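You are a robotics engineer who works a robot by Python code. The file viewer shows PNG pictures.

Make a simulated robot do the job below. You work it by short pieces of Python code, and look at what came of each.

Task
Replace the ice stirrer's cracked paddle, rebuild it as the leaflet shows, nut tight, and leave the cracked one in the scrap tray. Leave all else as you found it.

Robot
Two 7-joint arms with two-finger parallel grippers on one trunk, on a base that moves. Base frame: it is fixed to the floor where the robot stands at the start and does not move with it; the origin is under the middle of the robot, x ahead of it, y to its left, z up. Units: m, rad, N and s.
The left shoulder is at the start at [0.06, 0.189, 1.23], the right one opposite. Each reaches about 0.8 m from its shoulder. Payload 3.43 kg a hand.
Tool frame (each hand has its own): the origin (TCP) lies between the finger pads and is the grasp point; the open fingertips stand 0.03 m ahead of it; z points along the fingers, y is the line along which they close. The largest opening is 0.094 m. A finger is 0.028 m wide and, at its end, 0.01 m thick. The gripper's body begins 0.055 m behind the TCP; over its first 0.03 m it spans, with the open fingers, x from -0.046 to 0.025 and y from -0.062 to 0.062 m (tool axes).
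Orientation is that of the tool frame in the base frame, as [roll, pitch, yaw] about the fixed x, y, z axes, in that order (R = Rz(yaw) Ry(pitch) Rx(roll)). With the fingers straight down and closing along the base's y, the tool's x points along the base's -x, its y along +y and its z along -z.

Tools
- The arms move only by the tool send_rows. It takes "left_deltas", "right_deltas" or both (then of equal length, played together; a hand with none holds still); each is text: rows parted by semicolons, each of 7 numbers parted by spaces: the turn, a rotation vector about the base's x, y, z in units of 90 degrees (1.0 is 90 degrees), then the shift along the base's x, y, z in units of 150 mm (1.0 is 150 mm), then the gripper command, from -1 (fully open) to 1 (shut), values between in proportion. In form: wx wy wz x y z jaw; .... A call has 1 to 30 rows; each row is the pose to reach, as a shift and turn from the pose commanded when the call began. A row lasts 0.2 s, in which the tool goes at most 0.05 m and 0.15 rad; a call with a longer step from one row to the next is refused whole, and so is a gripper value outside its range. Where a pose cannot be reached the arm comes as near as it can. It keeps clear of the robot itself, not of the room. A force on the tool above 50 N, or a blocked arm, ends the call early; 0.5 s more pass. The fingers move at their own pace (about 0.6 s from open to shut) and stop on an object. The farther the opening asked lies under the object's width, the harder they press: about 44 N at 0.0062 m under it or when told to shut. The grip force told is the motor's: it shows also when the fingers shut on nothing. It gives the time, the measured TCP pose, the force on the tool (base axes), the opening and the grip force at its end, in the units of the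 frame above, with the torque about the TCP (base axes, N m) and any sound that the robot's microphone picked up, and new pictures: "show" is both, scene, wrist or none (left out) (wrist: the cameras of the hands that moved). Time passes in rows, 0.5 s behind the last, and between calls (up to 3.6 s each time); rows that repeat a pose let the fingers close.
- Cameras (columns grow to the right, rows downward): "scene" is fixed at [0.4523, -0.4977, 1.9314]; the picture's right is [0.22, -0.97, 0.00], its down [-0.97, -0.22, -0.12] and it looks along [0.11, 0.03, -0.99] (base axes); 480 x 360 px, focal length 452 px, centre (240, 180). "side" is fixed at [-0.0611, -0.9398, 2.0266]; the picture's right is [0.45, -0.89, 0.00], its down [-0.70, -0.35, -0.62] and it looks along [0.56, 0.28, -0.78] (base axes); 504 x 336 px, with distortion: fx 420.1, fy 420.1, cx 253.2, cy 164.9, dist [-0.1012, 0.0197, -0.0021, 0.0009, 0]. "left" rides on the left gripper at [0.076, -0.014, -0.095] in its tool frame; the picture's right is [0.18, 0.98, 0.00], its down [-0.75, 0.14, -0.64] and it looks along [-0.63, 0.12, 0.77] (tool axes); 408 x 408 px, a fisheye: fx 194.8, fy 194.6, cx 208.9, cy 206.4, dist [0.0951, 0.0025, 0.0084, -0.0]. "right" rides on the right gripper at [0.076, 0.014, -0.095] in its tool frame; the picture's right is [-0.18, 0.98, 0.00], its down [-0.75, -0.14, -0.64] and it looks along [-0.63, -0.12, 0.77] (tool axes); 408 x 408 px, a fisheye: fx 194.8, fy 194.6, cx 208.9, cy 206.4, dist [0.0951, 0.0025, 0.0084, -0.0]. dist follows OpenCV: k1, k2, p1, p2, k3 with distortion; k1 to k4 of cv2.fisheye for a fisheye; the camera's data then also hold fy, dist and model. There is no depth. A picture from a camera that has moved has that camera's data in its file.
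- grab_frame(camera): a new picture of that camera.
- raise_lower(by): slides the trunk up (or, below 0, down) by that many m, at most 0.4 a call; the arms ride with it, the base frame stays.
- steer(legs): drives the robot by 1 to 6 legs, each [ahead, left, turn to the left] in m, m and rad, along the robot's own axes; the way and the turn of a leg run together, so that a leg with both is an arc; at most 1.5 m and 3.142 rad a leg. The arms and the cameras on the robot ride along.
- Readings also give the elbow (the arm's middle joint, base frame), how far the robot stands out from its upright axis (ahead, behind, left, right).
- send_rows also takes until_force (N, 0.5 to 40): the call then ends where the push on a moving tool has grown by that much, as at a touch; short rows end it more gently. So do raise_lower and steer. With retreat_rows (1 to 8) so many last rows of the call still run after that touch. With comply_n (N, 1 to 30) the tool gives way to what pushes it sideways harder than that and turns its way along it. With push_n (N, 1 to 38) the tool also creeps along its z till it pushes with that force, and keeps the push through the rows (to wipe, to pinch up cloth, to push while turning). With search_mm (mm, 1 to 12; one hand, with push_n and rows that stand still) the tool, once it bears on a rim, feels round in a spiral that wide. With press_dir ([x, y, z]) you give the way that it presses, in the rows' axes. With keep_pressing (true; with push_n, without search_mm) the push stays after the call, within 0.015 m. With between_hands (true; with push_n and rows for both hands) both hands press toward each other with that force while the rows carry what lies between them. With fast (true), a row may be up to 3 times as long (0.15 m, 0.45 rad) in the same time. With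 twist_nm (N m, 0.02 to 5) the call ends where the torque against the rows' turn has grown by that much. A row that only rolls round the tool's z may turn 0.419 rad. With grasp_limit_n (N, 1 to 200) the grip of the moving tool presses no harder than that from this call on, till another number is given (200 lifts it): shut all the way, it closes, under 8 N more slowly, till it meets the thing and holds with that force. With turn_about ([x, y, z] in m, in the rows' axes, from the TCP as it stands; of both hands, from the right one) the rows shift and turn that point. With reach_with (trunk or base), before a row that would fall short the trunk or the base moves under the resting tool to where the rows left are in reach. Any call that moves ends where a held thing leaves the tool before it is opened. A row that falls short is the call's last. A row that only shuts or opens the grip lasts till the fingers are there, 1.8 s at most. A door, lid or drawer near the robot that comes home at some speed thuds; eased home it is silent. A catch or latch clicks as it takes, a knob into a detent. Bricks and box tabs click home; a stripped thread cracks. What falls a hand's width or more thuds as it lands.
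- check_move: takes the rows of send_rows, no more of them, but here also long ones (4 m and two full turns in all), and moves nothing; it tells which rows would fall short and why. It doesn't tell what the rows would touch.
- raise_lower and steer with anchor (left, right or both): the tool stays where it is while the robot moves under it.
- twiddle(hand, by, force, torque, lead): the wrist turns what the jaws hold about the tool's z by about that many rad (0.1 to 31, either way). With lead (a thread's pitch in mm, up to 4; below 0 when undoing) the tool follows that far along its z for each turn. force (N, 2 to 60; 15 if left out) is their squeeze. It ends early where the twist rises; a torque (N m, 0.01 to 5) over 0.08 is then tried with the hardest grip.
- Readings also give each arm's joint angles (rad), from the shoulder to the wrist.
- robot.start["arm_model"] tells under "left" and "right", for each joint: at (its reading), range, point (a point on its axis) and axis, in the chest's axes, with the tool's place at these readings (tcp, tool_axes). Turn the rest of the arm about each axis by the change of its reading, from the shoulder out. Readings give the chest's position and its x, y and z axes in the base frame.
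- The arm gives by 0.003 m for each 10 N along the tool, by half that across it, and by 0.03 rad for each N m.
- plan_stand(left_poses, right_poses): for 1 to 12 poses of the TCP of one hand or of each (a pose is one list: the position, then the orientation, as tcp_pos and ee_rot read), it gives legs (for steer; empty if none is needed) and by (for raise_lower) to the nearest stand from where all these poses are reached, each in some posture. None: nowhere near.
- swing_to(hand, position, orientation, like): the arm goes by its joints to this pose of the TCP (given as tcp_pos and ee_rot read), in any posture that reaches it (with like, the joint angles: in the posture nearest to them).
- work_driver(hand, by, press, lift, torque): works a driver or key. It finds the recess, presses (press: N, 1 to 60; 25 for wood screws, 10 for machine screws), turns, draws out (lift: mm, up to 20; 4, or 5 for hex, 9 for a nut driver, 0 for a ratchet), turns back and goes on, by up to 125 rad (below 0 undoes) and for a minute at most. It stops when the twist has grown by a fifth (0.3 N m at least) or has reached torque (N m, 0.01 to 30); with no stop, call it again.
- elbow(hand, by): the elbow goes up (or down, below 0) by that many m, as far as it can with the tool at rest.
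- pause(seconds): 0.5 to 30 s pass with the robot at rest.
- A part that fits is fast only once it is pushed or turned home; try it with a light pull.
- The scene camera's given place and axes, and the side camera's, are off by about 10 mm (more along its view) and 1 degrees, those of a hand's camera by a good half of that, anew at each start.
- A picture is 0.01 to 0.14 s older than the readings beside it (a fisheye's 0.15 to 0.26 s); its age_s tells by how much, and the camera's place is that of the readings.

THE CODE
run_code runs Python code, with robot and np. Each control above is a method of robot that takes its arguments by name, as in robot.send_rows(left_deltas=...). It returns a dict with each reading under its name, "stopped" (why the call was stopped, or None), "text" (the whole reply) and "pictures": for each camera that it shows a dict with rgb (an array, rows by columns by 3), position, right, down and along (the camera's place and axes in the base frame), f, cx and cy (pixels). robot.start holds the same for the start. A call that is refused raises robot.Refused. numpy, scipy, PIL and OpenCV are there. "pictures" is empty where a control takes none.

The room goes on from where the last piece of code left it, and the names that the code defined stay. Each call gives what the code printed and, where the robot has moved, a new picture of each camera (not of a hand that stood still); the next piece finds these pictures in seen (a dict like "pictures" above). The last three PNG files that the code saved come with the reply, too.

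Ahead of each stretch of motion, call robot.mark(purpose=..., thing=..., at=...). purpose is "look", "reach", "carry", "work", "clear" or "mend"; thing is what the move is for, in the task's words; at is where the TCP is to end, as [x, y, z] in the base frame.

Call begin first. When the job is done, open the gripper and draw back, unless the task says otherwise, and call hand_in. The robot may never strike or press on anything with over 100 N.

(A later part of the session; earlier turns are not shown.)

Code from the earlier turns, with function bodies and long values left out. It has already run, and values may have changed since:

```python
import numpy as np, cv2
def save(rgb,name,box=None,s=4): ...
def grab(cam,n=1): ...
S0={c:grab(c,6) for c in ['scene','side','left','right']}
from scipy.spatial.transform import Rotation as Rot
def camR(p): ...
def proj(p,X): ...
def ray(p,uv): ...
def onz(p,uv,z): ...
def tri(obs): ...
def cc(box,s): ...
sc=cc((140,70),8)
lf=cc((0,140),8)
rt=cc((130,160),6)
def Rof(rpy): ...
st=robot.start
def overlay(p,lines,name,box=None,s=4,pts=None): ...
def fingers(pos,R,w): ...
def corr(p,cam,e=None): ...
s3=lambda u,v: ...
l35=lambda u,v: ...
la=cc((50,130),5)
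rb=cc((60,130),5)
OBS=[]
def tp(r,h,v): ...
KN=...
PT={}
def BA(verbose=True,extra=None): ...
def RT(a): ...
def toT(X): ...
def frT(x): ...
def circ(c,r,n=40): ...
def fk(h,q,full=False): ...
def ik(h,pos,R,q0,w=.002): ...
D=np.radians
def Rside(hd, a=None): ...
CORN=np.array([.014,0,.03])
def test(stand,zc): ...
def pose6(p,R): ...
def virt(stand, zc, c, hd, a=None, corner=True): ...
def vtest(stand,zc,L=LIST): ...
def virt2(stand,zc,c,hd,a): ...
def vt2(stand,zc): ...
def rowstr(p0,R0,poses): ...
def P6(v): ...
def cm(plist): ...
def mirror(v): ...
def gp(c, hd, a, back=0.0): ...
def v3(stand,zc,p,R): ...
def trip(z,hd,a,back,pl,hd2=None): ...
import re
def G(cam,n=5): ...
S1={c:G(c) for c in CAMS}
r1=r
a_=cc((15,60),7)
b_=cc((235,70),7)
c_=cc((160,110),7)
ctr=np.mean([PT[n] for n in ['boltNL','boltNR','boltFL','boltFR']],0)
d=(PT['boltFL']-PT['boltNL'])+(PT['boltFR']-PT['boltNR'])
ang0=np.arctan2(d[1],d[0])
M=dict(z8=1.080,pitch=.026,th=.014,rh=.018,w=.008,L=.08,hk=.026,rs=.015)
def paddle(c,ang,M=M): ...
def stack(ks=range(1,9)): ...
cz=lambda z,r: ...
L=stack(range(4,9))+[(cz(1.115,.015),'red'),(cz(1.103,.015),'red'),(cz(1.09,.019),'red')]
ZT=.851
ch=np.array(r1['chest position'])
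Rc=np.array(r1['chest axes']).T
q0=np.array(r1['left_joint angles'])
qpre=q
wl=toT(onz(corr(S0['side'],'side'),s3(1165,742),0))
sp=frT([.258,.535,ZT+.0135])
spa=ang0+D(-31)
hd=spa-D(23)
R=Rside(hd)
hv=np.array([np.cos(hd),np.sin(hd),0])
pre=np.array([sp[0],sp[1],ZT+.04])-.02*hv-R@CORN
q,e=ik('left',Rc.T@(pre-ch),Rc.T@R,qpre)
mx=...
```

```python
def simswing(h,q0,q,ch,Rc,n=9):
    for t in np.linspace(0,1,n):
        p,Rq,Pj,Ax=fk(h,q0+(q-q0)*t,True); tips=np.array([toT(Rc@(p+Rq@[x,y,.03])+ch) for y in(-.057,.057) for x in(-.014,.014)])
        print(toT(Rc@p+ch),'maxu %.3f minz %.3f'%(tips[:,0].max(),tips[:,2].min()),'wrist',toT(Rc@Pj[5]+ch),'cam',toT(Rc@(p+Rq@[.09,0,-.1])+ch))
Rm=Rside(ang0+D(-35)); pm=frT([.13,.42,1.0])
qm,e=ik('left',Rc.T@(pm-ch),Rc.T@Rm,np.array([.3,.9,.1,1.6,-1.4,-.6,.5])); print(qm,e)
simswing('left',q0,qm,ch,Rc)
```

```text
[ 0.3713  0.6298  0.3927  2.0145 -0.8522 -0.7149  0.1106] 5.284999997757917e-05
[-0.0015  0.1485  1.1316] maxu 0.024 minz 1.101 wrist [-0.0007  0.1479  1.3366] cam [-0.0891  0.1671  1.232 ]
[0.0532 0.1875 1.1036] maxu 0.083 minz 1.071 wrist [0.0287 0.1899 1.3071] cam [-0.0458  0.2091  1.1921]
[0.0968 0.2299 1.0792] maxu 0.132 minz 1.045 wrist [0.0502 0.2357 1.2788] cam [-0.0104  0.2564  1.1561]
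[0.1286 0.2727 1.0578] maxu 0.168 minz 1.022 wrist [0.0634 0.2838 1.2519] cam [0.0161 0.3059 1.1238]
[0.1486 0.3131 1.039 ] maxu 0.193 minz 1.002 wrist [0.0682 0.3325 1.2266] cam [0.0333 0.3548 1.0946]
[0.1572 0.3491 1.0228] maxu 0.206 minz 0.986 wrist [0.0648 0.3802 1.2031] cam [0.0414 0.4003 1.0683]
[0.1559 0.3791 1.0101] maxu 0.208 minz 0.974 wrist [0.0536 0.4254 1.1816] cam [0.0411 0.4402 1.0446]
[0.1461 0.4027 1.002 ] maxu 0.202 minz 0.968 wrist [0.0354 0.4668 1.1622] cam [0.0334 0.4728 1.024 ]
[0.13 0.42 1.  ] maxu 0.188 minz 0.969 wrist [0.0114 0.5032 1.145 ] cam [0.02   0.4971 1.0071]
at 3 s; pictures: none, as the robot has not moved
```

```python
from scipy.spatial.transform import Slerp
CMD={'right':[np.array(r1['right_tcp_pos']),Rof(r1['right_ee_rot']),-1.]}
LOG=[]
def jaw(w): return float(np.clip(1-2*w/.094,-1,1))
def mkpath(h,wps,v=.04,w=.12,blend=.03,ease=2.5,jw=None,jspan=(0,1),start=None):
    # wps: list of (p,R[,v]); rounded corners, eased ends
    p0,R0,j0=CMD[h] if start is None else start
    P=[np.array(p0)]+[np.array(x[0],float) for x in wps]; Rs=[R0]+[x[1] for x in wps]; V=[x[2] if len(x)>2 else v for x in wps]
    n=len(wps); sl=Slerp(np.arange(n+1),Rot.from_matrix(np.array(Rs)))
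    Ls=[np.linalg.norm(P[i+1]-P[i]) for i in range(n)]
    us=np.linspace(0,n,200*n+1); X=np.stack([np.interp(us,np.arange(n+1),np.array(P)[:,k]) for k in range(3)],1)
    bl=blend if np.ndim(blend) else [blend]*n
    for i in range(1,n):
        b=min(bl[i-1],.49*Ls[i-1],.49*Ls[i])
        if b<1e-4: continue
        ua,ub=i-b/Ls[i-1],i+b/Ls[i]; a=P[i]+(P[i-1]-P[i])*b/Ls[i-1]; c=P[i]+(P[i+1]-P[i])*b/Ls[i]
        m=(us>ua)&(us<ub); t=np.interp(us[m],[ua,i,ub],[0,.5,1])[:,None]; X[m]=(1-t)**2*a+2*t*(1-t)*P[i]+t*t*c
    Q=sl(us); vv=np.array(V)[np.minimum(us[:-1].astype(int),n-1)]
    dt=np.maximum(np.linalg.norm(np.diff(X,axis=0),axis=1)/vv,(Q[1:]*Q[:-1].inv()).magnitude()/w)+1e-9
    s=np.r_[0,np.cumsum(dt)]; S=s[-1]; e=min(ease,max(S,1e-3)); N=max(1,int(np.ceil(S+e-1e-6)))
    tt=np.linspace(0,N,400); vel=np.clip(np.minimum(tt,N-tt)/min(e,N/2),0,1); cs=np.r_[0,np.cumsum((vel[1:]+vel[:-1])/2)]; cs*=S/cs[-1]
    out=[]
    for k in range(1,N+1):
        sk=np.interp(k,tt,cs); u=float(np.clip(np.interp(sk,s,us),0,n))
        f=np.clip((k/N-jspan[0])/(jspan[1]-jspan[0]),0,1)
        out.append((np.array([np.interp(u,us,X[:,c]) for c in range(3)]),sl(u).as_matrix(),j0 if jw is None else j0+(jw-j0)*f))
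    out[-1]=(P[-1],Rs[-1],out[-1][2])
    return out
def brief(r,h):
    p=np.array(r[h+'_tcp_pos']); dR=Rot.from_matrix(Rof(r[h+'_ee_rot'])@CMD[h][1].T).as_rotvec()
    print(h,'t',r['clock'],'stop',r['stopped'],'| dpos',np.round((p-CMD[h][0])*1000,1),'drot',np.round(dR,3),'F',r[h+'_force'],'M',r[h+'_moment'],'w',r[h+'_gripper_width'],r[h+'_finger_force'],'q',r[h+'_joint angles'],'ch',r['chest position'])
    ex=[l for l in r['text'].split('\n') if not re.match(r'(clock|left_|right_|trunk|robot x|stands|chest)',l) or 'mean' in l]
    if ex: print('   ',ex)
def check(h,rows):
    k=max(1,int(np.ceil(len(rows)/29))); rr=rows[k-1::k]+([rows[-1]] if len(rows)%k else [])
    t=robot.check_move(**{h+'_deltas':rowstr(CMD[h][0],CMD[h][1],rr)})['text']
    if 'every row is in reach' not in t: print('CHECK',t); return False
    return True
def send(h,rows,chk=True,**kw):
    if chk and not check(h,rows): raise RuntimeError('not in reach')
    while rows:
        part,rows=rows[:30],rows[30:]
        r=robot.send_rows(**{h+'_deltas':rowstr(CMD[h][0],CMD[h][1],part)},**kw)
        CMD[h]=[part[-1][0].copy(),part[-1][1].copy(),part[-1][2]]
        LOG.append((h,CMD[h][0].copy(),CMD[h][1].copy(),{k:v for k,v in r.items() if k!='pictures'}))
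        brief(r,h)
        if r['stopped']: 
            CMD[h][0]=np.array(r[h+'_tcp_pos']); CMD[h][1]=Rof(r[h+'_ee_rot']); print('STOPPED: command pose reset to the reading'); break
    return r
def mark(pu,th,at): robot.mark(purpose=pu,thing=th,at=[float(x) for x in at])
mark('reach','new paddle',pre)
r=robot.swing_to(hand='left',position=[float(v) for v in pm],orientation=pose6(pm,Rm)[3:],like=[float(v) for v in qm])
CMD['left']=[pm.copy(),Rm.copy(),-1.]; brief(r,'left')
S2a=G('left'); r2a=r
overlay(corr(S2a,'left'),paddle(sp,spa)+paddle(sp-[0,0,.0135],spa),'a.png',None,3)
rows=mkpath('left',[(pre,R)],jw=jaw(.07)); print(len(rows),check('left',rows))
```

```text
left t 5.6 stop None | dpos [ 0.2 -0.6 -1.8] drot [ 0.    -0.002 -0.003] F [0.3, 0.3, 0.9] M [0.0, -0.01, -0.01] w 0.0942 0.0 q [0.37, 0.634, 0.394, 2.009, -0.85, -0.717, 0.108] ch [0.1895, -0.187, 1.2301]
8 True
at 6 s; pictures: scene, left, side, a.png
```

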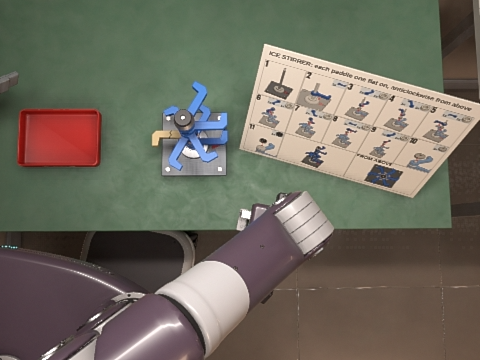

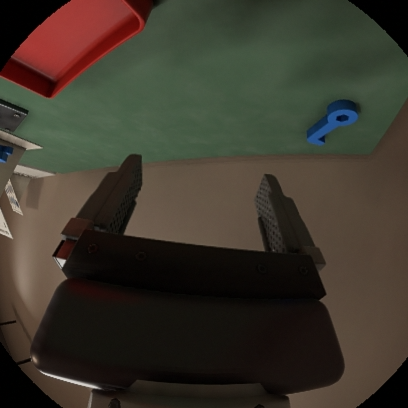

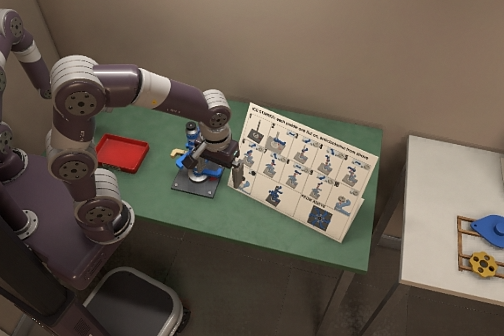

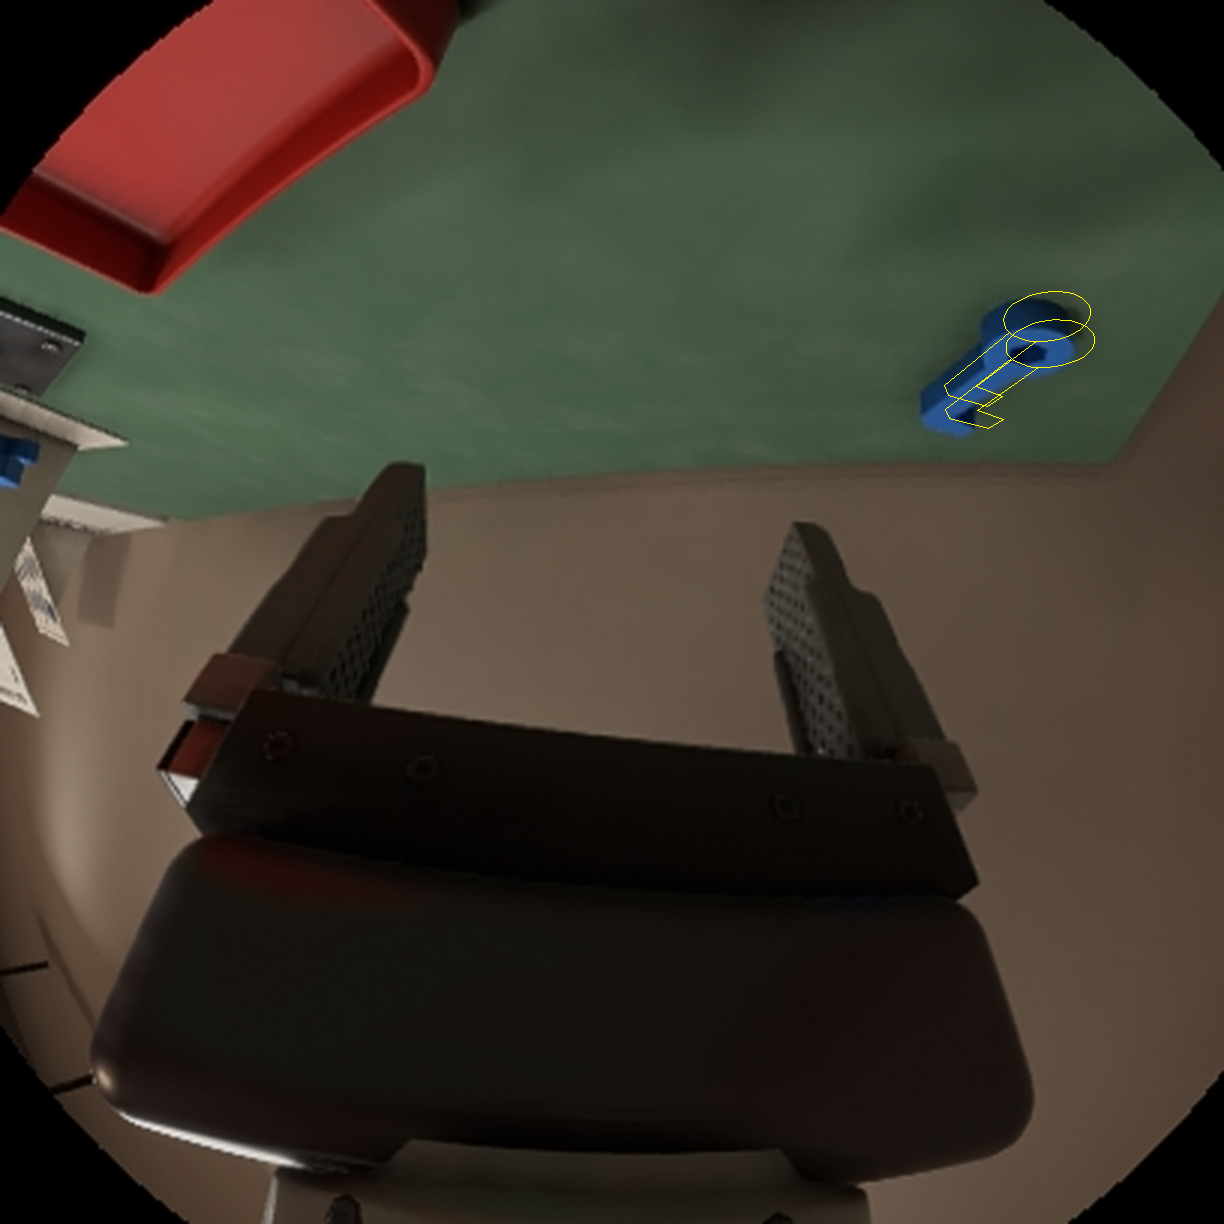

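```python
save(S2a['rgb'],'a.png',(295,90,385,165),12)
save(S2a['rgb'],'b.png',(0,85,70,185),10)
Z=[x for x in OBS if x[0]=='spare']; print([(x[1]['cam'],x[2]) for x in Z])
print(S2a['position'],pm+Rm@[.076,-.014,-.095])
```

```text
[('side', (98.4, 99.2)), ('right', (382.16666666666663, 226.66666666666669)), ('left', (263.2, 249.6)), ('left', (346.1428571428571, 210.85714285714286))]
[0.5543 0.0942 1.013 ] [0.5548 0.0945 1.0134]
at 6 s; pictures: a.png, b.png
```

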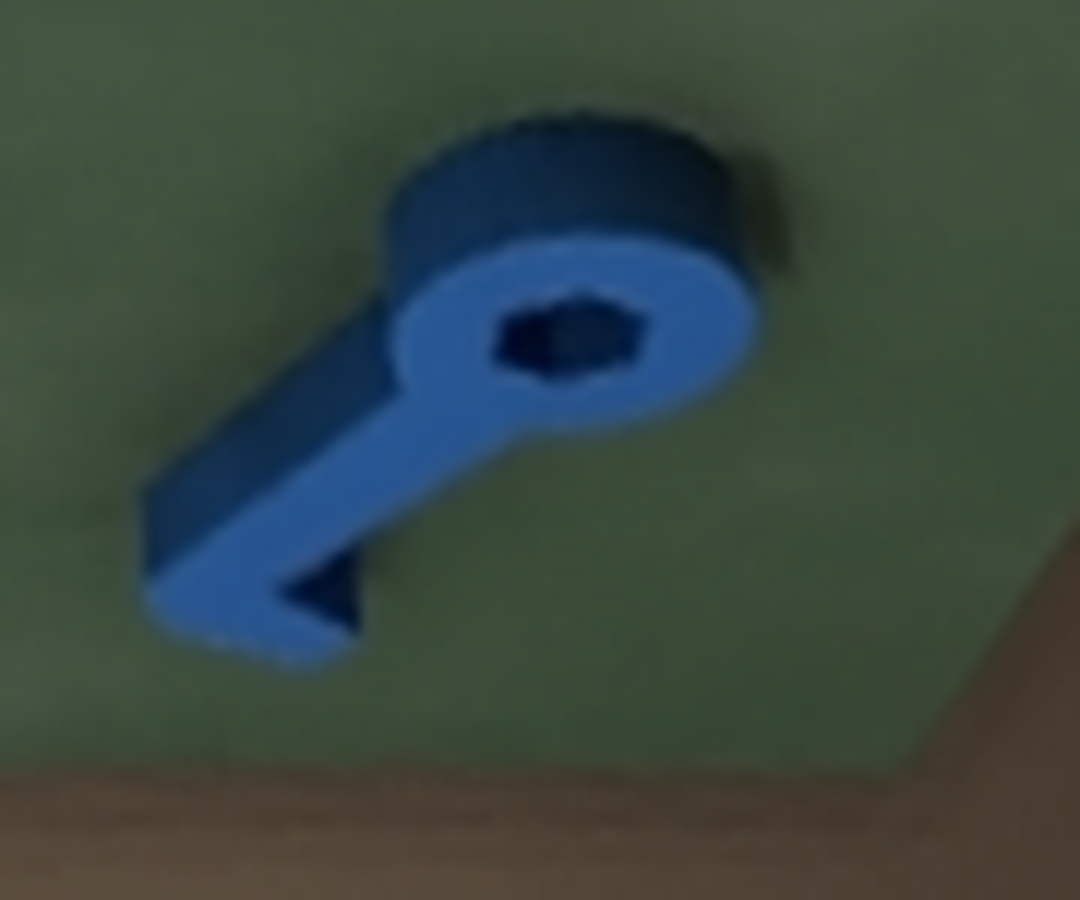

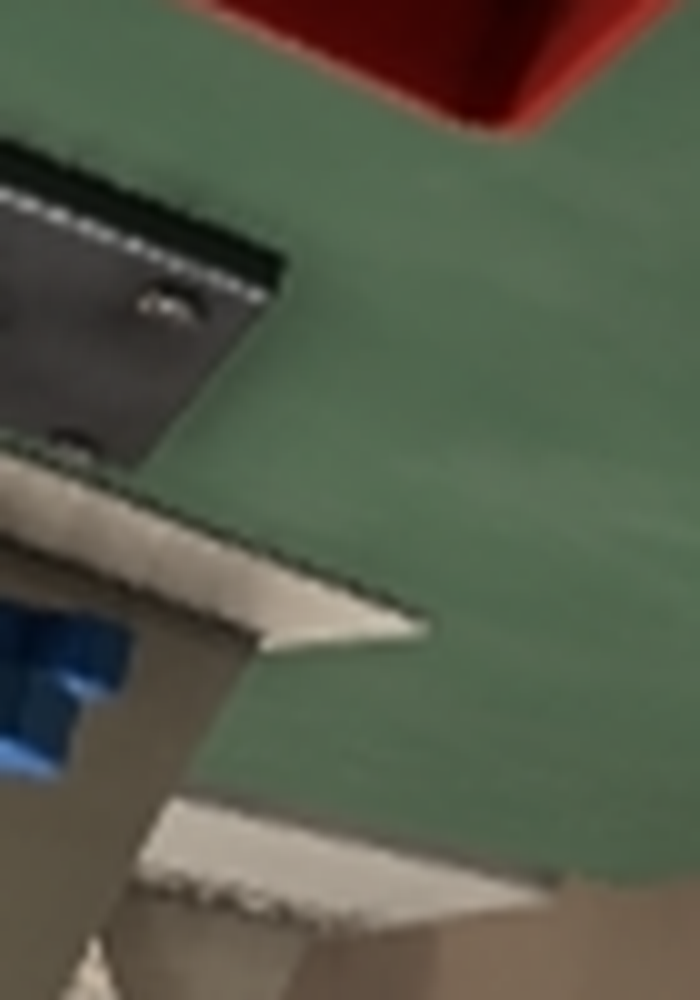

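```python
a_=cc((295,90),12); b_=cc((0,85),10)
OBS[:]=[o for o in OBS if not(o[0]=='spare' and o[1] is S0['left'])]
OBS+=[('spare',S2a,a_(571,335),.4),('boltFL',S2a,b_(166,307),.6),('tabFL',S2a,a_(900,778),.7),('tabFL',S0['side'],s3(302,230),.7),
      ('spIn',S2a,a_(275,594),.5),('leafBack',S2a,b_(432,628),.6),('leafBack',S1['left'],cc((15,60),7)(526,922),.6),('leafBack',S0['left'],lf(441,727),.6)]
OBS[:]=[o for o in OBS if o[0]!='spIn']
def ex1(X): return [(X['tabFL'][2]-X['tabNL'][2])/.001,(X['spare'][2]-.014-X['tabNL'][2])/.001]
BA(True,ex1)
```

```text
tabNR right [-0.3804  1.5424]
p4tip right [ 0.175  -0.9176]
p6in scene [ 0.0135 -1.4465]
p4in left [1.8323 0.3814]
boltFL left [ 3.1149 -2.3187]
kn left [1.2595 0.0079]
kn left [2.1388 0.0196]
boltFL [ 0.6784 -0.3064  0.87  ] [0.0013 0.0011 0.0017]
boltFR [ 0.7045 -0.4241  0.8697] [0.0015 0.0013 0.0017]
boltNL [ 0.561  -0.3318  0.8697] [0.0011 0.001  0.0016]
boltNR [ 0.5862 -0.4498  0.8696] [0.0012 0.0012 0.0016]
cornFR [ 0.723  -0.4355  0.862 ] [0.0018 0.0017 0.0017]
cornNL [ 0.5451 -0.3209  0.862 ] [0.0011 0.001  0.0016]
cornNR [ 0.577  -0.467   0.8619] [0.0012 0.0012 0.0016]
leaf11nut [ 0.6662 -0.534   0.9043] [0.0014 0.0013 0.0021]
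leafBL [ 0.6439 -0.4834  0.8606] [0.0013 0.0012 0.002 ]
leafBR [ 0.6148 -0.9078  0.8606] [0.0022 0.0025 0.002 ]
leafBack [ 0.828  -0.4899  0.867 ] [0.0024 0.0028 0.0027]
leafTL [ 0.796  -0.4933  1.1235] [0.0018 0.0016 0.0021]
p4in [ 0.6111 -0.3175  0.9782] [0.0013 0.0011 0.0026]
p4tip [ 0.5928 -0.3053  0.9738] [0.001  0.0009 0.0019]
p5in [ 0.5702 -0.3662  1.0018] [0.0009 0.001  0.0014]
p5tip [ 0.5517 -0.3773  1.0012] [0.001  0.001  0.0015]
p6in [ 0.5916 -0.4272  1.0271] [0.0011 0.0015 0.002 ]
p6tip [ 0.5914 -0.4485  1.028 ] [0.001  0.0015 0.0019]
spare [0.7636 0.1872 0.8749] [0.0023 0.0014 0.0014]
tabFL [0.8915 0.2877 0.8606] [0.0046 0.003  0.0018]
tabNL [0.309  0.163  0.8605] [0.0016 0.002  0.0016]
tabNR [ 0.5636 -1.0088  0.8602] [0.0026 0.0028 0.0017]
top [ 0.6331 -0.3774  1.1145] [0.001  0.001  0.0014]
{'scene': array([ 0.0036, -0.0011,  0.0186,  0.009 , -0.025 , -0.0178]), 'side': array([ 0.0008, -0.0002,  0.001 ,  0.0027, -0.0006,  0.008 ]), 'left': array([ 0.0054,  0.002 , -0.0054,  0.0017,  0.009 , -0.0049]), 'right': array([-0.0044, -0.0015,  0.0009,  0.0007,  0.0082,  0.0015])} 37.738842648953465
at 6 s; pictures: none, as the robot has not moved
```

```python
ZT=.860
q=corr(S2a,'left'); sp=onz(q,a_(571,335),ZT+.014); t=onz(q,a_(275,594),ZT+.014); dd=t-sp
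spa=np.arctan2(dd[1],dd[0])-np.arctan2(.0075,.064); print(sp,np.linalg.norm(dd),np.degrees(spa-ang0))
hd=spa-D(23); R=Rside(hd); hv=np.array([np.cos(hd),np.sin(hd),0])
pre=np.array([sp[0],sp[1],ZT+.035])-.012*hv-R@CORN
mark('reach','new paddle',pre)
r=send('left',mkpath('left',[(pre,R)],jw=jaw(.07)))
S2=G('left'); r2=r; print(S2['position']-(pre+R@[.076,-.014,-.095]))
overlay(corr(S2,'left'),paddle(sp,spa)+paddle(sp-[0,0,.014],spa)+fingers(pre,R,.07),'a.png',(140,70,290,200),8)
save(S2['rgb'],'b.png',(160,70,270,160),12)
```

```text
[0.7649 0.1876 0.874 ] 0.0642510818903337 -32.76156998759835
left t 8.0 stop None | dpos [ 1.8 -1.5  1.5] drot [-0.     0.003  0.   ] F [0.8, 0.1, -0.1] M [0.01, 0.03, 0.02] w 0.0701 0.1 q [0.644, 1.307, 0.002, 1.244, -1.97, -0.859, 0.808] ch [0.1899, -0.1857, 1.2298]
    ["left joints allow a turn about the tool's z of: [3.84, -2.094]"]
[-0.0008  0.0007  0.0005]
at 8 s; pictures: scene, left, side, a.png, b.png
```

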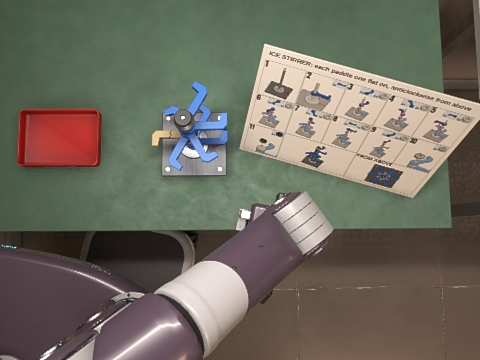

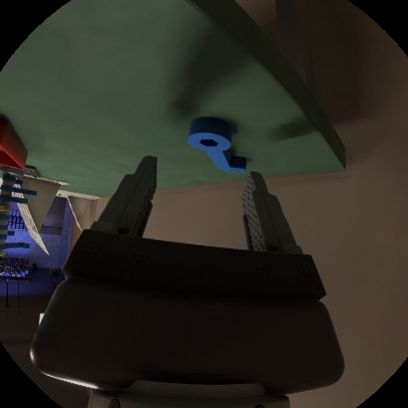

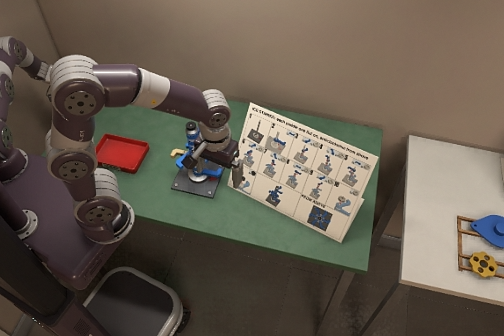

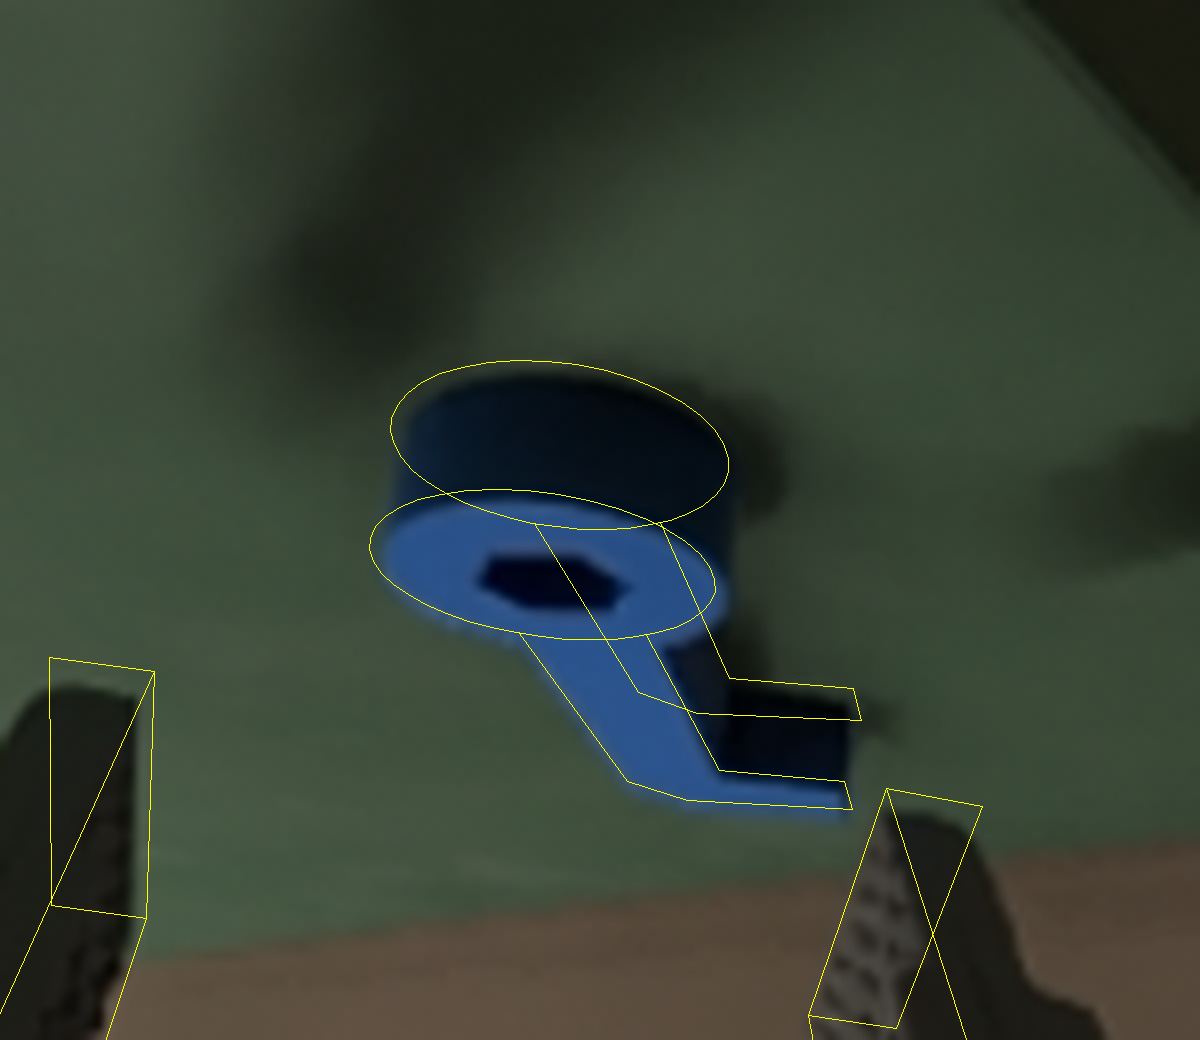

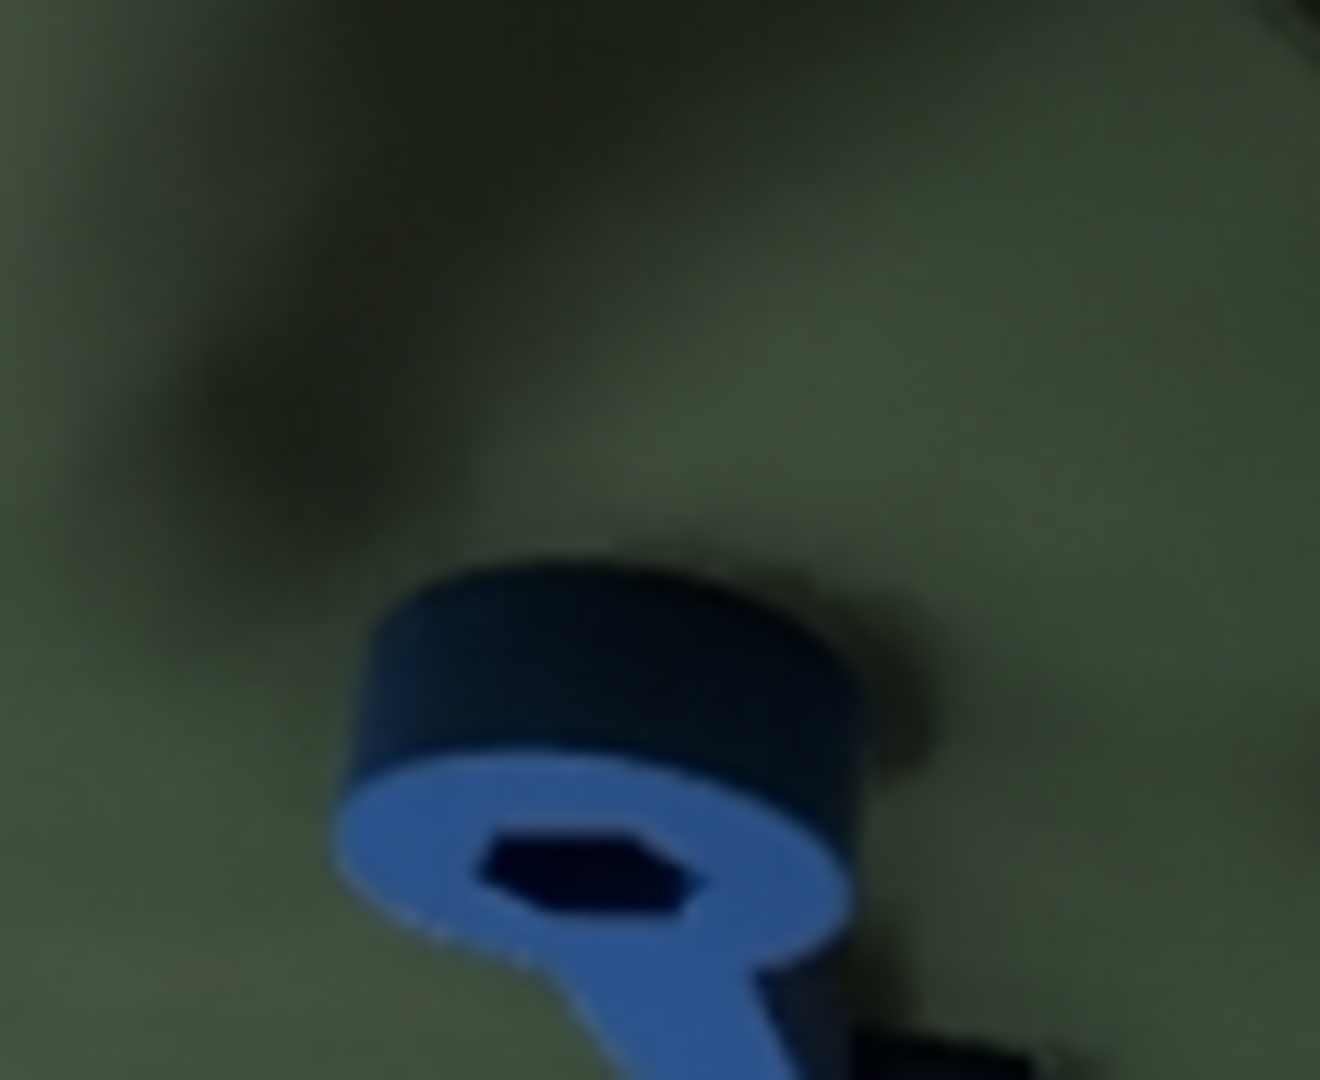

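```python
d_=cc((160,70),12); e_=cc((140,70),8)
OBS+=[('spare',S2,d_(590,873),.3),('spIn',S2,e_(721,777),.4),('spIn',S2a,a_(275,594),.4),('spHk',S2,e_(843,789),.5),('spHk',S2a,a_(360,636),.5),('tabFL',S2,(345.5,168.5),1.5)]
# finger points in the tool frame: (hand, tool point, uv, sigma)
FP=[('left',[.014,-.047,.03],la(459,125),.7),('left',[-.014,-.047,.03],la(458,278),1.5),('left',[.014,.047,.03],la(1074,217),.7),('left',[-.014,.047,.03],la(1021,352),1.),
    ('left',[.014,-.035,.03],e_(136,690),.7),('left',[.014,.035,.03],e_(887,806),.7),
    ('right',[.014,-.047,.03],rb(451,226),.7),('right',[-.014,-.047,.03],rb(511,364),1.),('right',[.014,.047,.03],rb(1093,118),.7),('right',[-.014,.047,.03],rb(1089,280),1.)]
KN=[k for k in KN if k[1]['cam']=='side']
# nominal mounts: average of camera data seen from the tool
def mount(h,pairs):
    ps=[];Rs=[]
    for pic,rd in pairs:
        Rt=Rof(rd[h+'_ee_rot']); ps.append(Rt.T@(pic['position']-rd[h+'_tcp_pos'])); Rs.append(camR(pic)@Rt)
    print(h,np.array(ps)); print(np.array(Rs).reshape(-1,9))
mount('left',[(S0['left'],st),(S1['left'],r1),(S2a,r2a),(S2,r2)]); mount('right',[(S0['right'],st),(S1['right'],r1)])
print(camR(S2a)@Rm, camR(S2)@R)
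```

```text
left [[ 0.0788 -0.0138 -0.0952]
 [ 0.0779 -0.013  -0.0953]
 [ 0.0754 -0.0143 -0.0966]
 [ 0.0794 -0.0142 -0.0965]]
[[ 0.1839  0.9829 -0.0013 -0.7534  0.1402 -0.6425 -0.6314  0.1191  0.7663]
 [ 0.1841  0.9829 -0.0024 -0.7543  0.1397 -0.6415 -0.6302  0.1199  0.7671]
 [ 0.1838  0.983  -0.0012 -0.7541  0.1402 -0.6416 -0.6305  0.1188  0.767 ]
 [ 0.1844  0.9828 -0.0019 -0.7529  0.14   -0.6431 -0.6318  0.1201  0.7658]]
right [[ 0.076   0.015  -0.096 ]
 [ 0.0777  0.0132 -0.0949]]
[[-0.1821  0.9833  0.0006 -0.7544 -0.1394 -0.6415 -0.6306 -0.1173  0.7672]
 [-0.1862  0.9825  0.0003 -0.7524 -0.1424 -0.6431 -0.6318 -0.12    0.7658]]
[[ 0.1813  0.9834  0.0001]
 [-0.7534  0.1389 -0.6427]
 [-0.6321  0.1164  0.7661]] [[ 0.1863  0.9825 -0.0007]
 [-0.7542  0.1425 -0.641 ]
 [-0.6297  0.12    0.7675]]
at 8 s; pictures: none, as the robot has not moved
```

```python
def nomcam(h):
    s=1 if h=='left' else -1
    al=np.array([-.6308,s*.1183,.7669]); ri=np.array([s*.1843,.9829,0.]); al/=np.linalg.norm(al); ri-=al*(ri@al); ri/=np.linalg.norm(ri)
    p={k:S0[h][k] for k in ('f','fy','cx','cy','dist','model')}; p.update(position=np.array([.0763,-s*.0142,-.0953]),right=ri,down=np.cross(al,ri),along=al,cam=h); return p
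NOM={h:nomcam(h) for h in ('left','right')}
def tcp_of(pic):
    n=NOM[pic['cam']]; Rt=camR(pic).T@camR(n); return pic['position']-Rt@n['position'],Rt
KN0=list(KN)
def refit(extra=None,verbose=True):
    global KN,ctr,ang0
    KN=KN0+[(np.array(x),NOM[h],uv,s) for h,x,uv,s in FP]
    BA(verbose,extra)
OBS[:]=[o for o in OBS if not(o[0]=='boltFL' and o[1] is S2a)]
def ex1(X): return [(X['tabFL'][2]-X['tabNL'][2])/.001,(X['spare'][2]-.014-X['tabNL'][2])/.002,(X['spIn'][2]-X['spare'][2])/.0003,(X['spHk'][2]-X['spare'][2])/.0003]
refit(ex1)
print(tcp_of(S2)[0]-pre, Rot.from_matrix(tcp_of(S2)[1]@R.T).as_rotvec())
dd=PT['spIn']-PT['spare']; spa=np.arctan2(dd[1],dd[0])-np.arctan2(.0075,.064); print(np.linalg.norm(dd),np.degrees(spa-ang0))
sp=PT['spare']
overlay(corr(S2,'left'),paddle(sp,spa)+paddle(sp-[0,0,.014],spa)+fingers(*tcp_of(S2),.07),'a.png',(140,70,290,200),8)
overlay(corr(S2a,'left'),paddle(sp,spa)+paddle(sp-[0,0,.014],spa),'b.png',(295,90,385,165),12)
```

```text
spare right [-0.9169  0.416 ]
tabNR right [-0.3354  1.173 ]
spare left [-1.0233  0.3925]
p4tip right [ 0.113  -1.1925]
p6in scene [ 0.011  -1.3234]
p4in left [2.029  0.2757]
p5in left [0.2013 1.0139]
spare left [0.2573 0.6281]
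kn left [ 0.1722 -0.7589]
kn left [ 0.881  -0.0093]
boltFL [ 0.6793 -0.305   0.8669] [0.0012 0.001  0.0017]
boltFR [ 0.7047 -0.4232  0.8669] [0.0014 0.0012 0.0016]
boltNL [ 0.5612 -0.3306  0.867 ] [0.0009 0.0009 0.0016]
boltNR [ 0.5863 -0.4489  0.8669] [0.0011 0.0011 0.0016]
cornFR [ 0.723  -0.4347  0.8601] [0.0017 0.0016 0.0016]
cornNL [ 0.5451 -0.3195  0.8601] [0.001  0.0009 0.0016]
cornNR [ 0.5769 -0.466   0.86  ] [0.0012 0.0011 0.0016]
leaf11nut [ 0.666  -0.5332  0.9024] [0.0013 0.0012 0.0021]
leafBL [ 0.6439 -0.4823  0.8585] [0.0013 0.0011 0.0019]
leafBR [ 0.6137 -0.907   0.8586] [0.0022 0.0024 0.002 ]
leafBack [ 0.8292 -0.4894  0.8656] [0.0029 0.0029 0.0032]
leafTL [ 0.7952 -0.4933  1.1225] [0.0018 0.0015 0.0021]
p4in [ 0.6108 -0.3164  0.9764] [0.0012 0.0009 0.0025]
p4tip [ 0.5923 -0.3041  0.9724] [0.0009 0.0008 0.0019]
p5in [ 0.5697 -0.3649  1.0004] [0.0008 0.0008 0.0013]
p5tip [ 0.5513 -0.3758  0.9998] [0.0008 0.0009 0.0014]
p6in [ 0.5909 -0.4264  1.0247] [0.001  0.0014 0.0018]
p6tip [ 0.5908 -0.4477  1.0256] [0.0009 0.0014 0.0018]
spHk [0.8388 0.1869 0.8729] [0.0013 0.0009 0.0005]
spIn [0.8287 0.173  0.873 ] [0.0011 0.0008 0.0005]
spare [0.7668 0.1888 0.8729] [0.0008 0.0007 0.0005]
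tabFL [0.8969 0.2912 0.8574] [0.0034 0.0018 0.0016]
tabNL [0.3095 0.1653 0.8574] [0.0015 0.0018 0.0016]
tabNR [ 0.5623 -1.0082  0.8571] [0.0025 0.0027 0.0018]
top [ 0.6326 -0.3769  1.1123] [0.0009 0.0008 0.0011]
{'scene': array([ 0.0036,  0.0022,  0.0195,  0.0061, -0.0238, -0.02  ]), 'side': array([-0.0004,  0.0018,  0.0023,  0.0022, -0.001 ,  0.0055]), 'left': array([ 0.0063, -0.0005, -0.0047,  0.0072,  0.0085, -0.0061]), 'right': array([-0.0036, -0.0008,  0.0013, -0.0031,  0.0083,  0.0016])} 34.70138964638637
[-0.0002  0.0007  0.0003] [-0.      0.0015  0.0018]
0.063904632521759 -33.334757793982654
at 8 s; pictures: a.png, b.png
```

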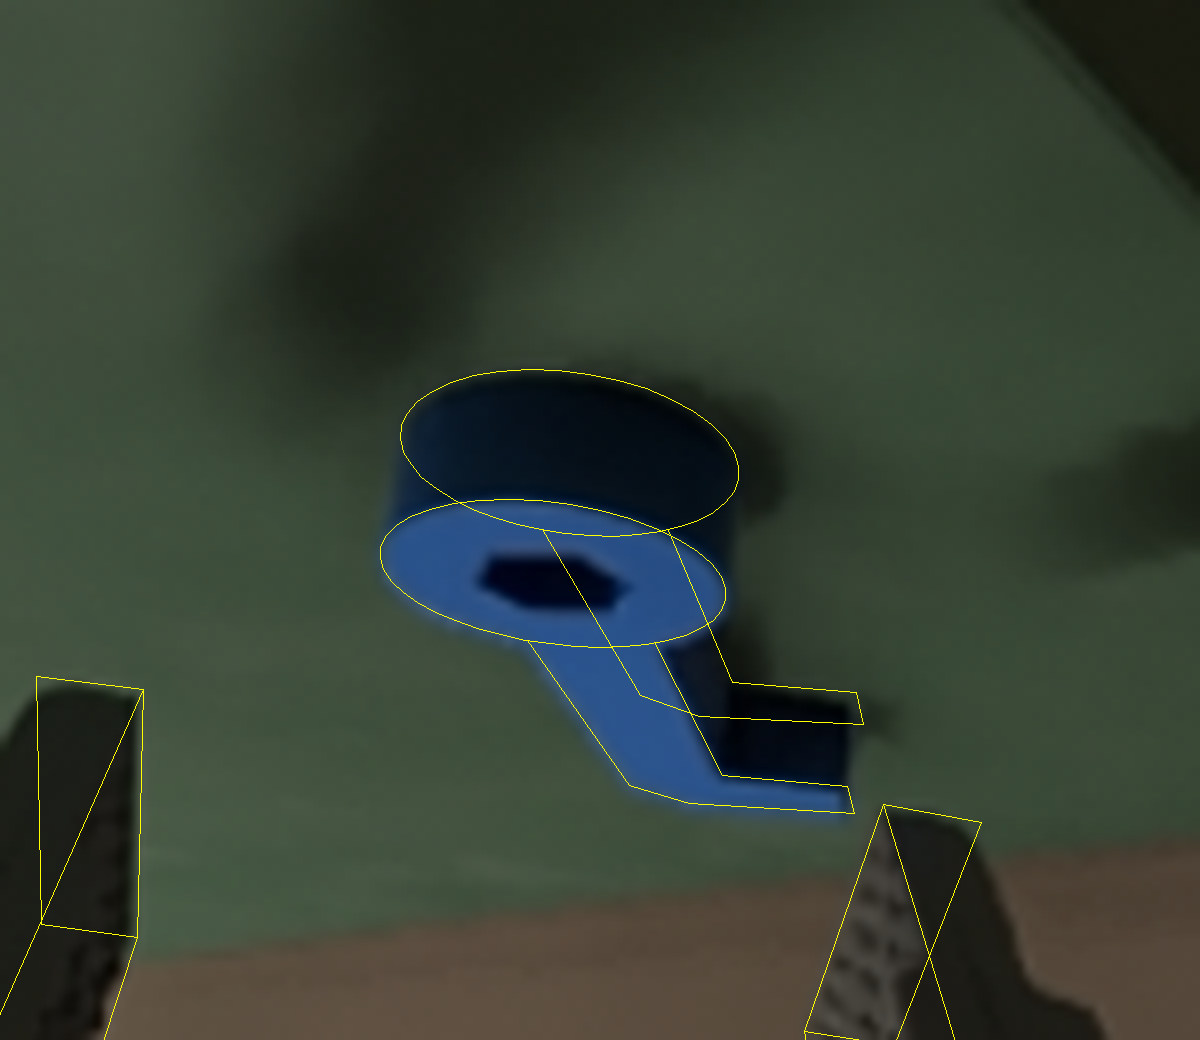

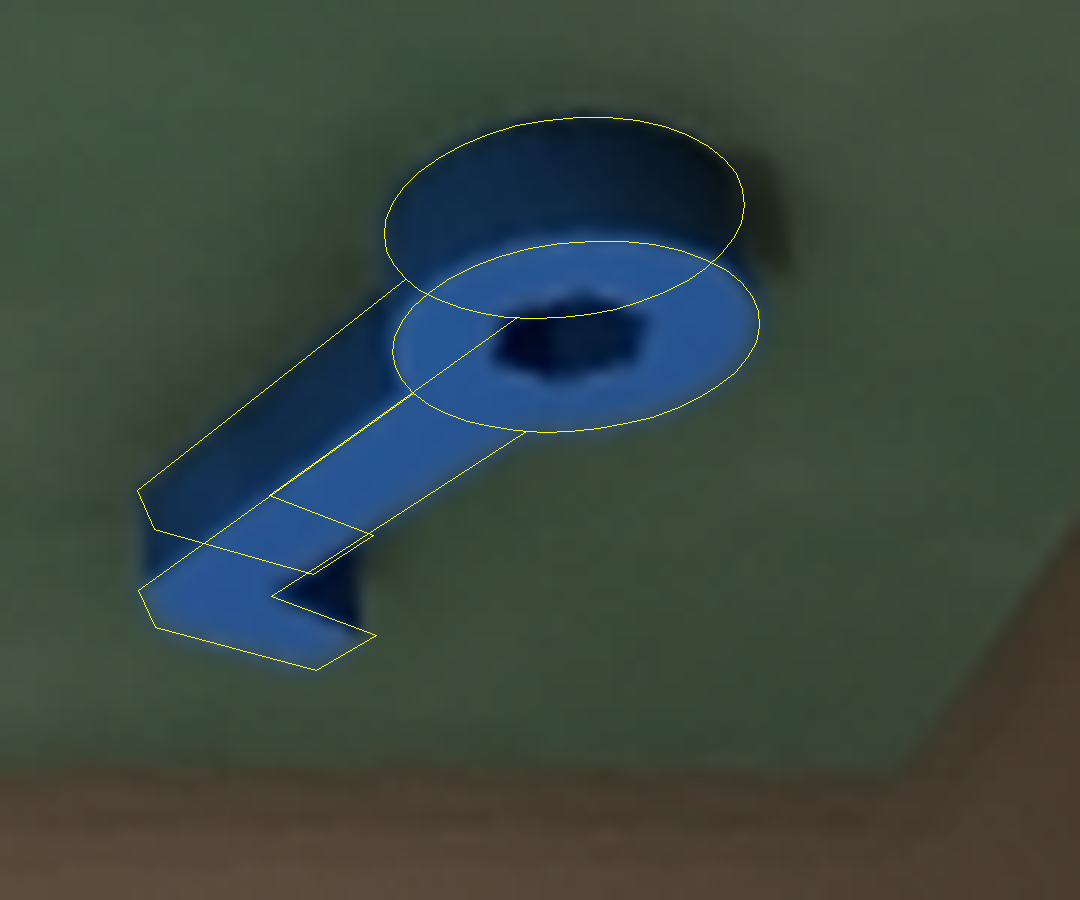

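```python
hd=spa-D(23); R=Rside(hd); hv=np.array([np.cos(hd),np.sin(hd),0])
g=np.array([sp[0],sp[1],sp[2]-.014+.0012])-R@CORN-np.array([-.0002,.0005,.0003])
mark('reach','new paddle',g)
r=send('left',mkpath('left',[(g,R)],v=.012,ease=1.5,jw=jaw(.055)),until_force=3)
S3=G('left'); print(tcp_of(S3)[0]-g)
overlay(corr(S3,'left'),paddle(sp,spa)+paddle(sp-[0,0,.014],spa)+fingers(*tcp_of(S3),.055),'a.png',(140,110,290,230),8)
```

```text
left t 10.1 stop None | dpos [-0.1 -1.2  0.9] drot [-0.002 -0.002 -0.002] F [0.4, 0.4, -0.3] M [-0.02, -0.01, -0.01] w 0.055 0.3 q [0.62, 1.431, -0.009, 1.124, -1.967, -0.859, 0.82] ch [0.19, -0.1857, 1.2298]
    ["left joints allow a turn about the tool's z of: [4.014, -2.094]"]
[-0.0006  0.0002  0.0015]
at 10 s; pictures: scene, left, side, a.png
```

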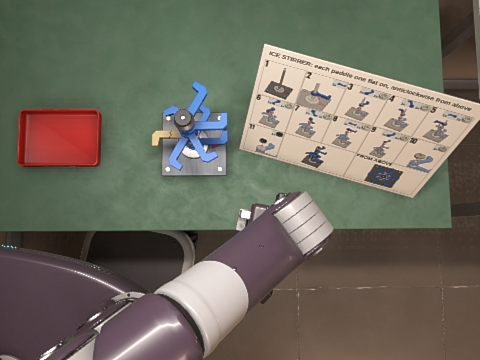

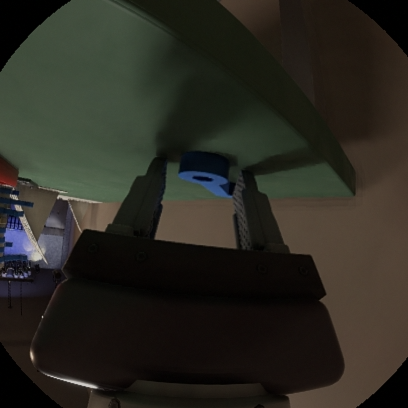

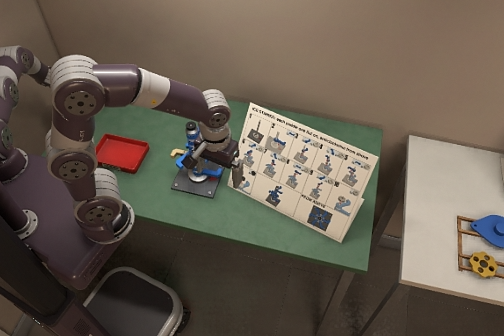

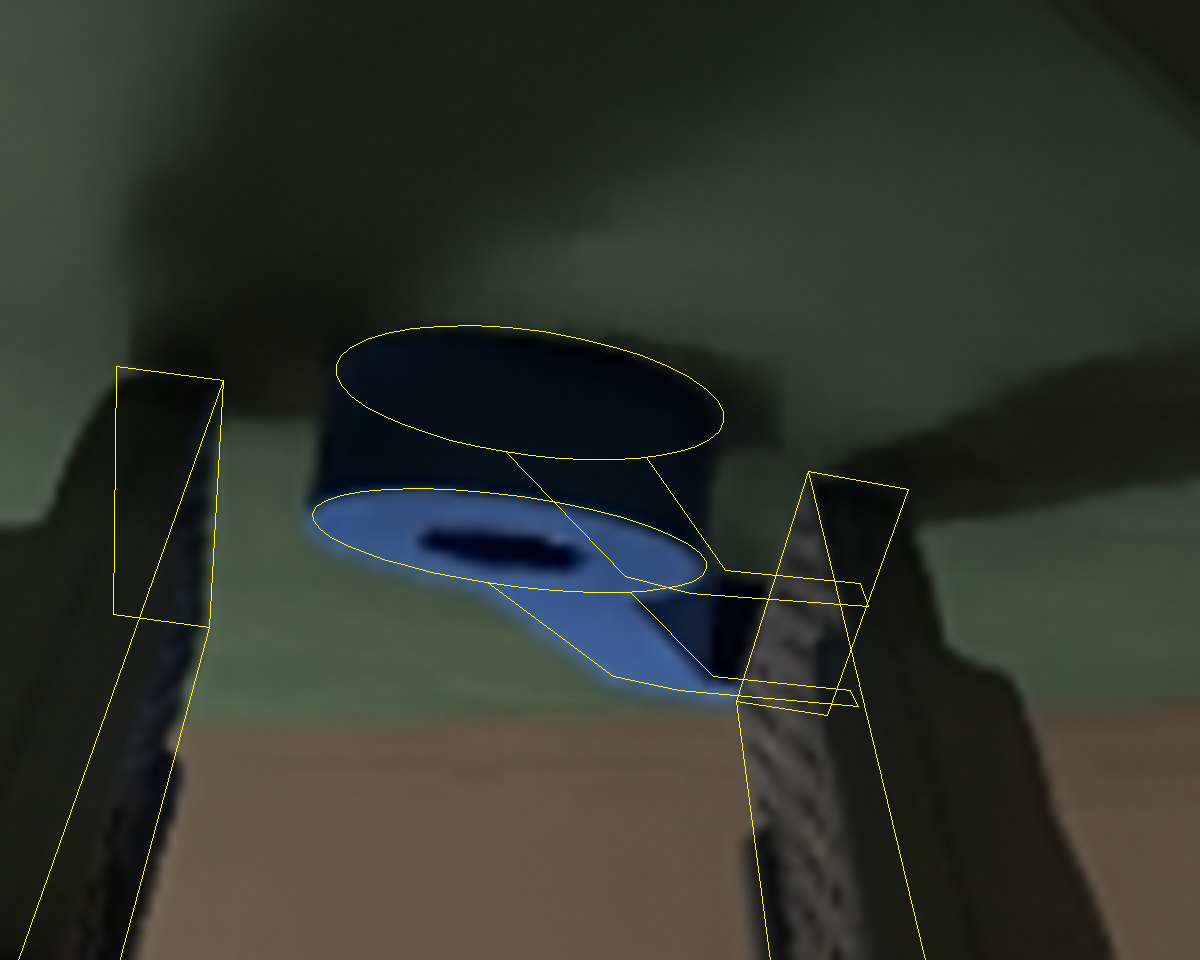

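```python
def grip(h,w,**kw): return send(h,[(CMD[h][0],CMD[h][1],jaw(w))],chk=False,**kw)
r=grip('left',.026)
S4=G('left'); print(tcp_of(S4)[0]-g, S4['position']-S3['position'])
overlay(corr(S4,'left'),paddle(sp,spa)+paddle(sp-[0,0,.014],spa)+fingers(*tcp_of(S4),r['left_gripper_width']),'a.png',(140,110,290,230),8)
```

```text
left t 10.7 stop None | dpos [-0.1 -0.9  0.8] drot [-0.004 -0.     0.   ] F [-0.3, 0.8, -0.2] M [-0.04, -0.03, -0.03] w 0.0343 35.5 q [0.62, 1.431, -0.01, 1.122, -1.969, -0.859, 0.822] ch [0.1899, -0.1857, 1.2298]
    ['left_mean force: [-0.02, 0.21, 0.11]', 'right_mean force: [-0.05, -0.28, -0.33]', "left joints allow a turn about the tool's z of: [4.014, -2.094]"]
[-0.0007  0.0005  0.0013] [-0.0001  0.0003 -0.0002]
at 11 s; pictures: scene, left, side, a.png
```

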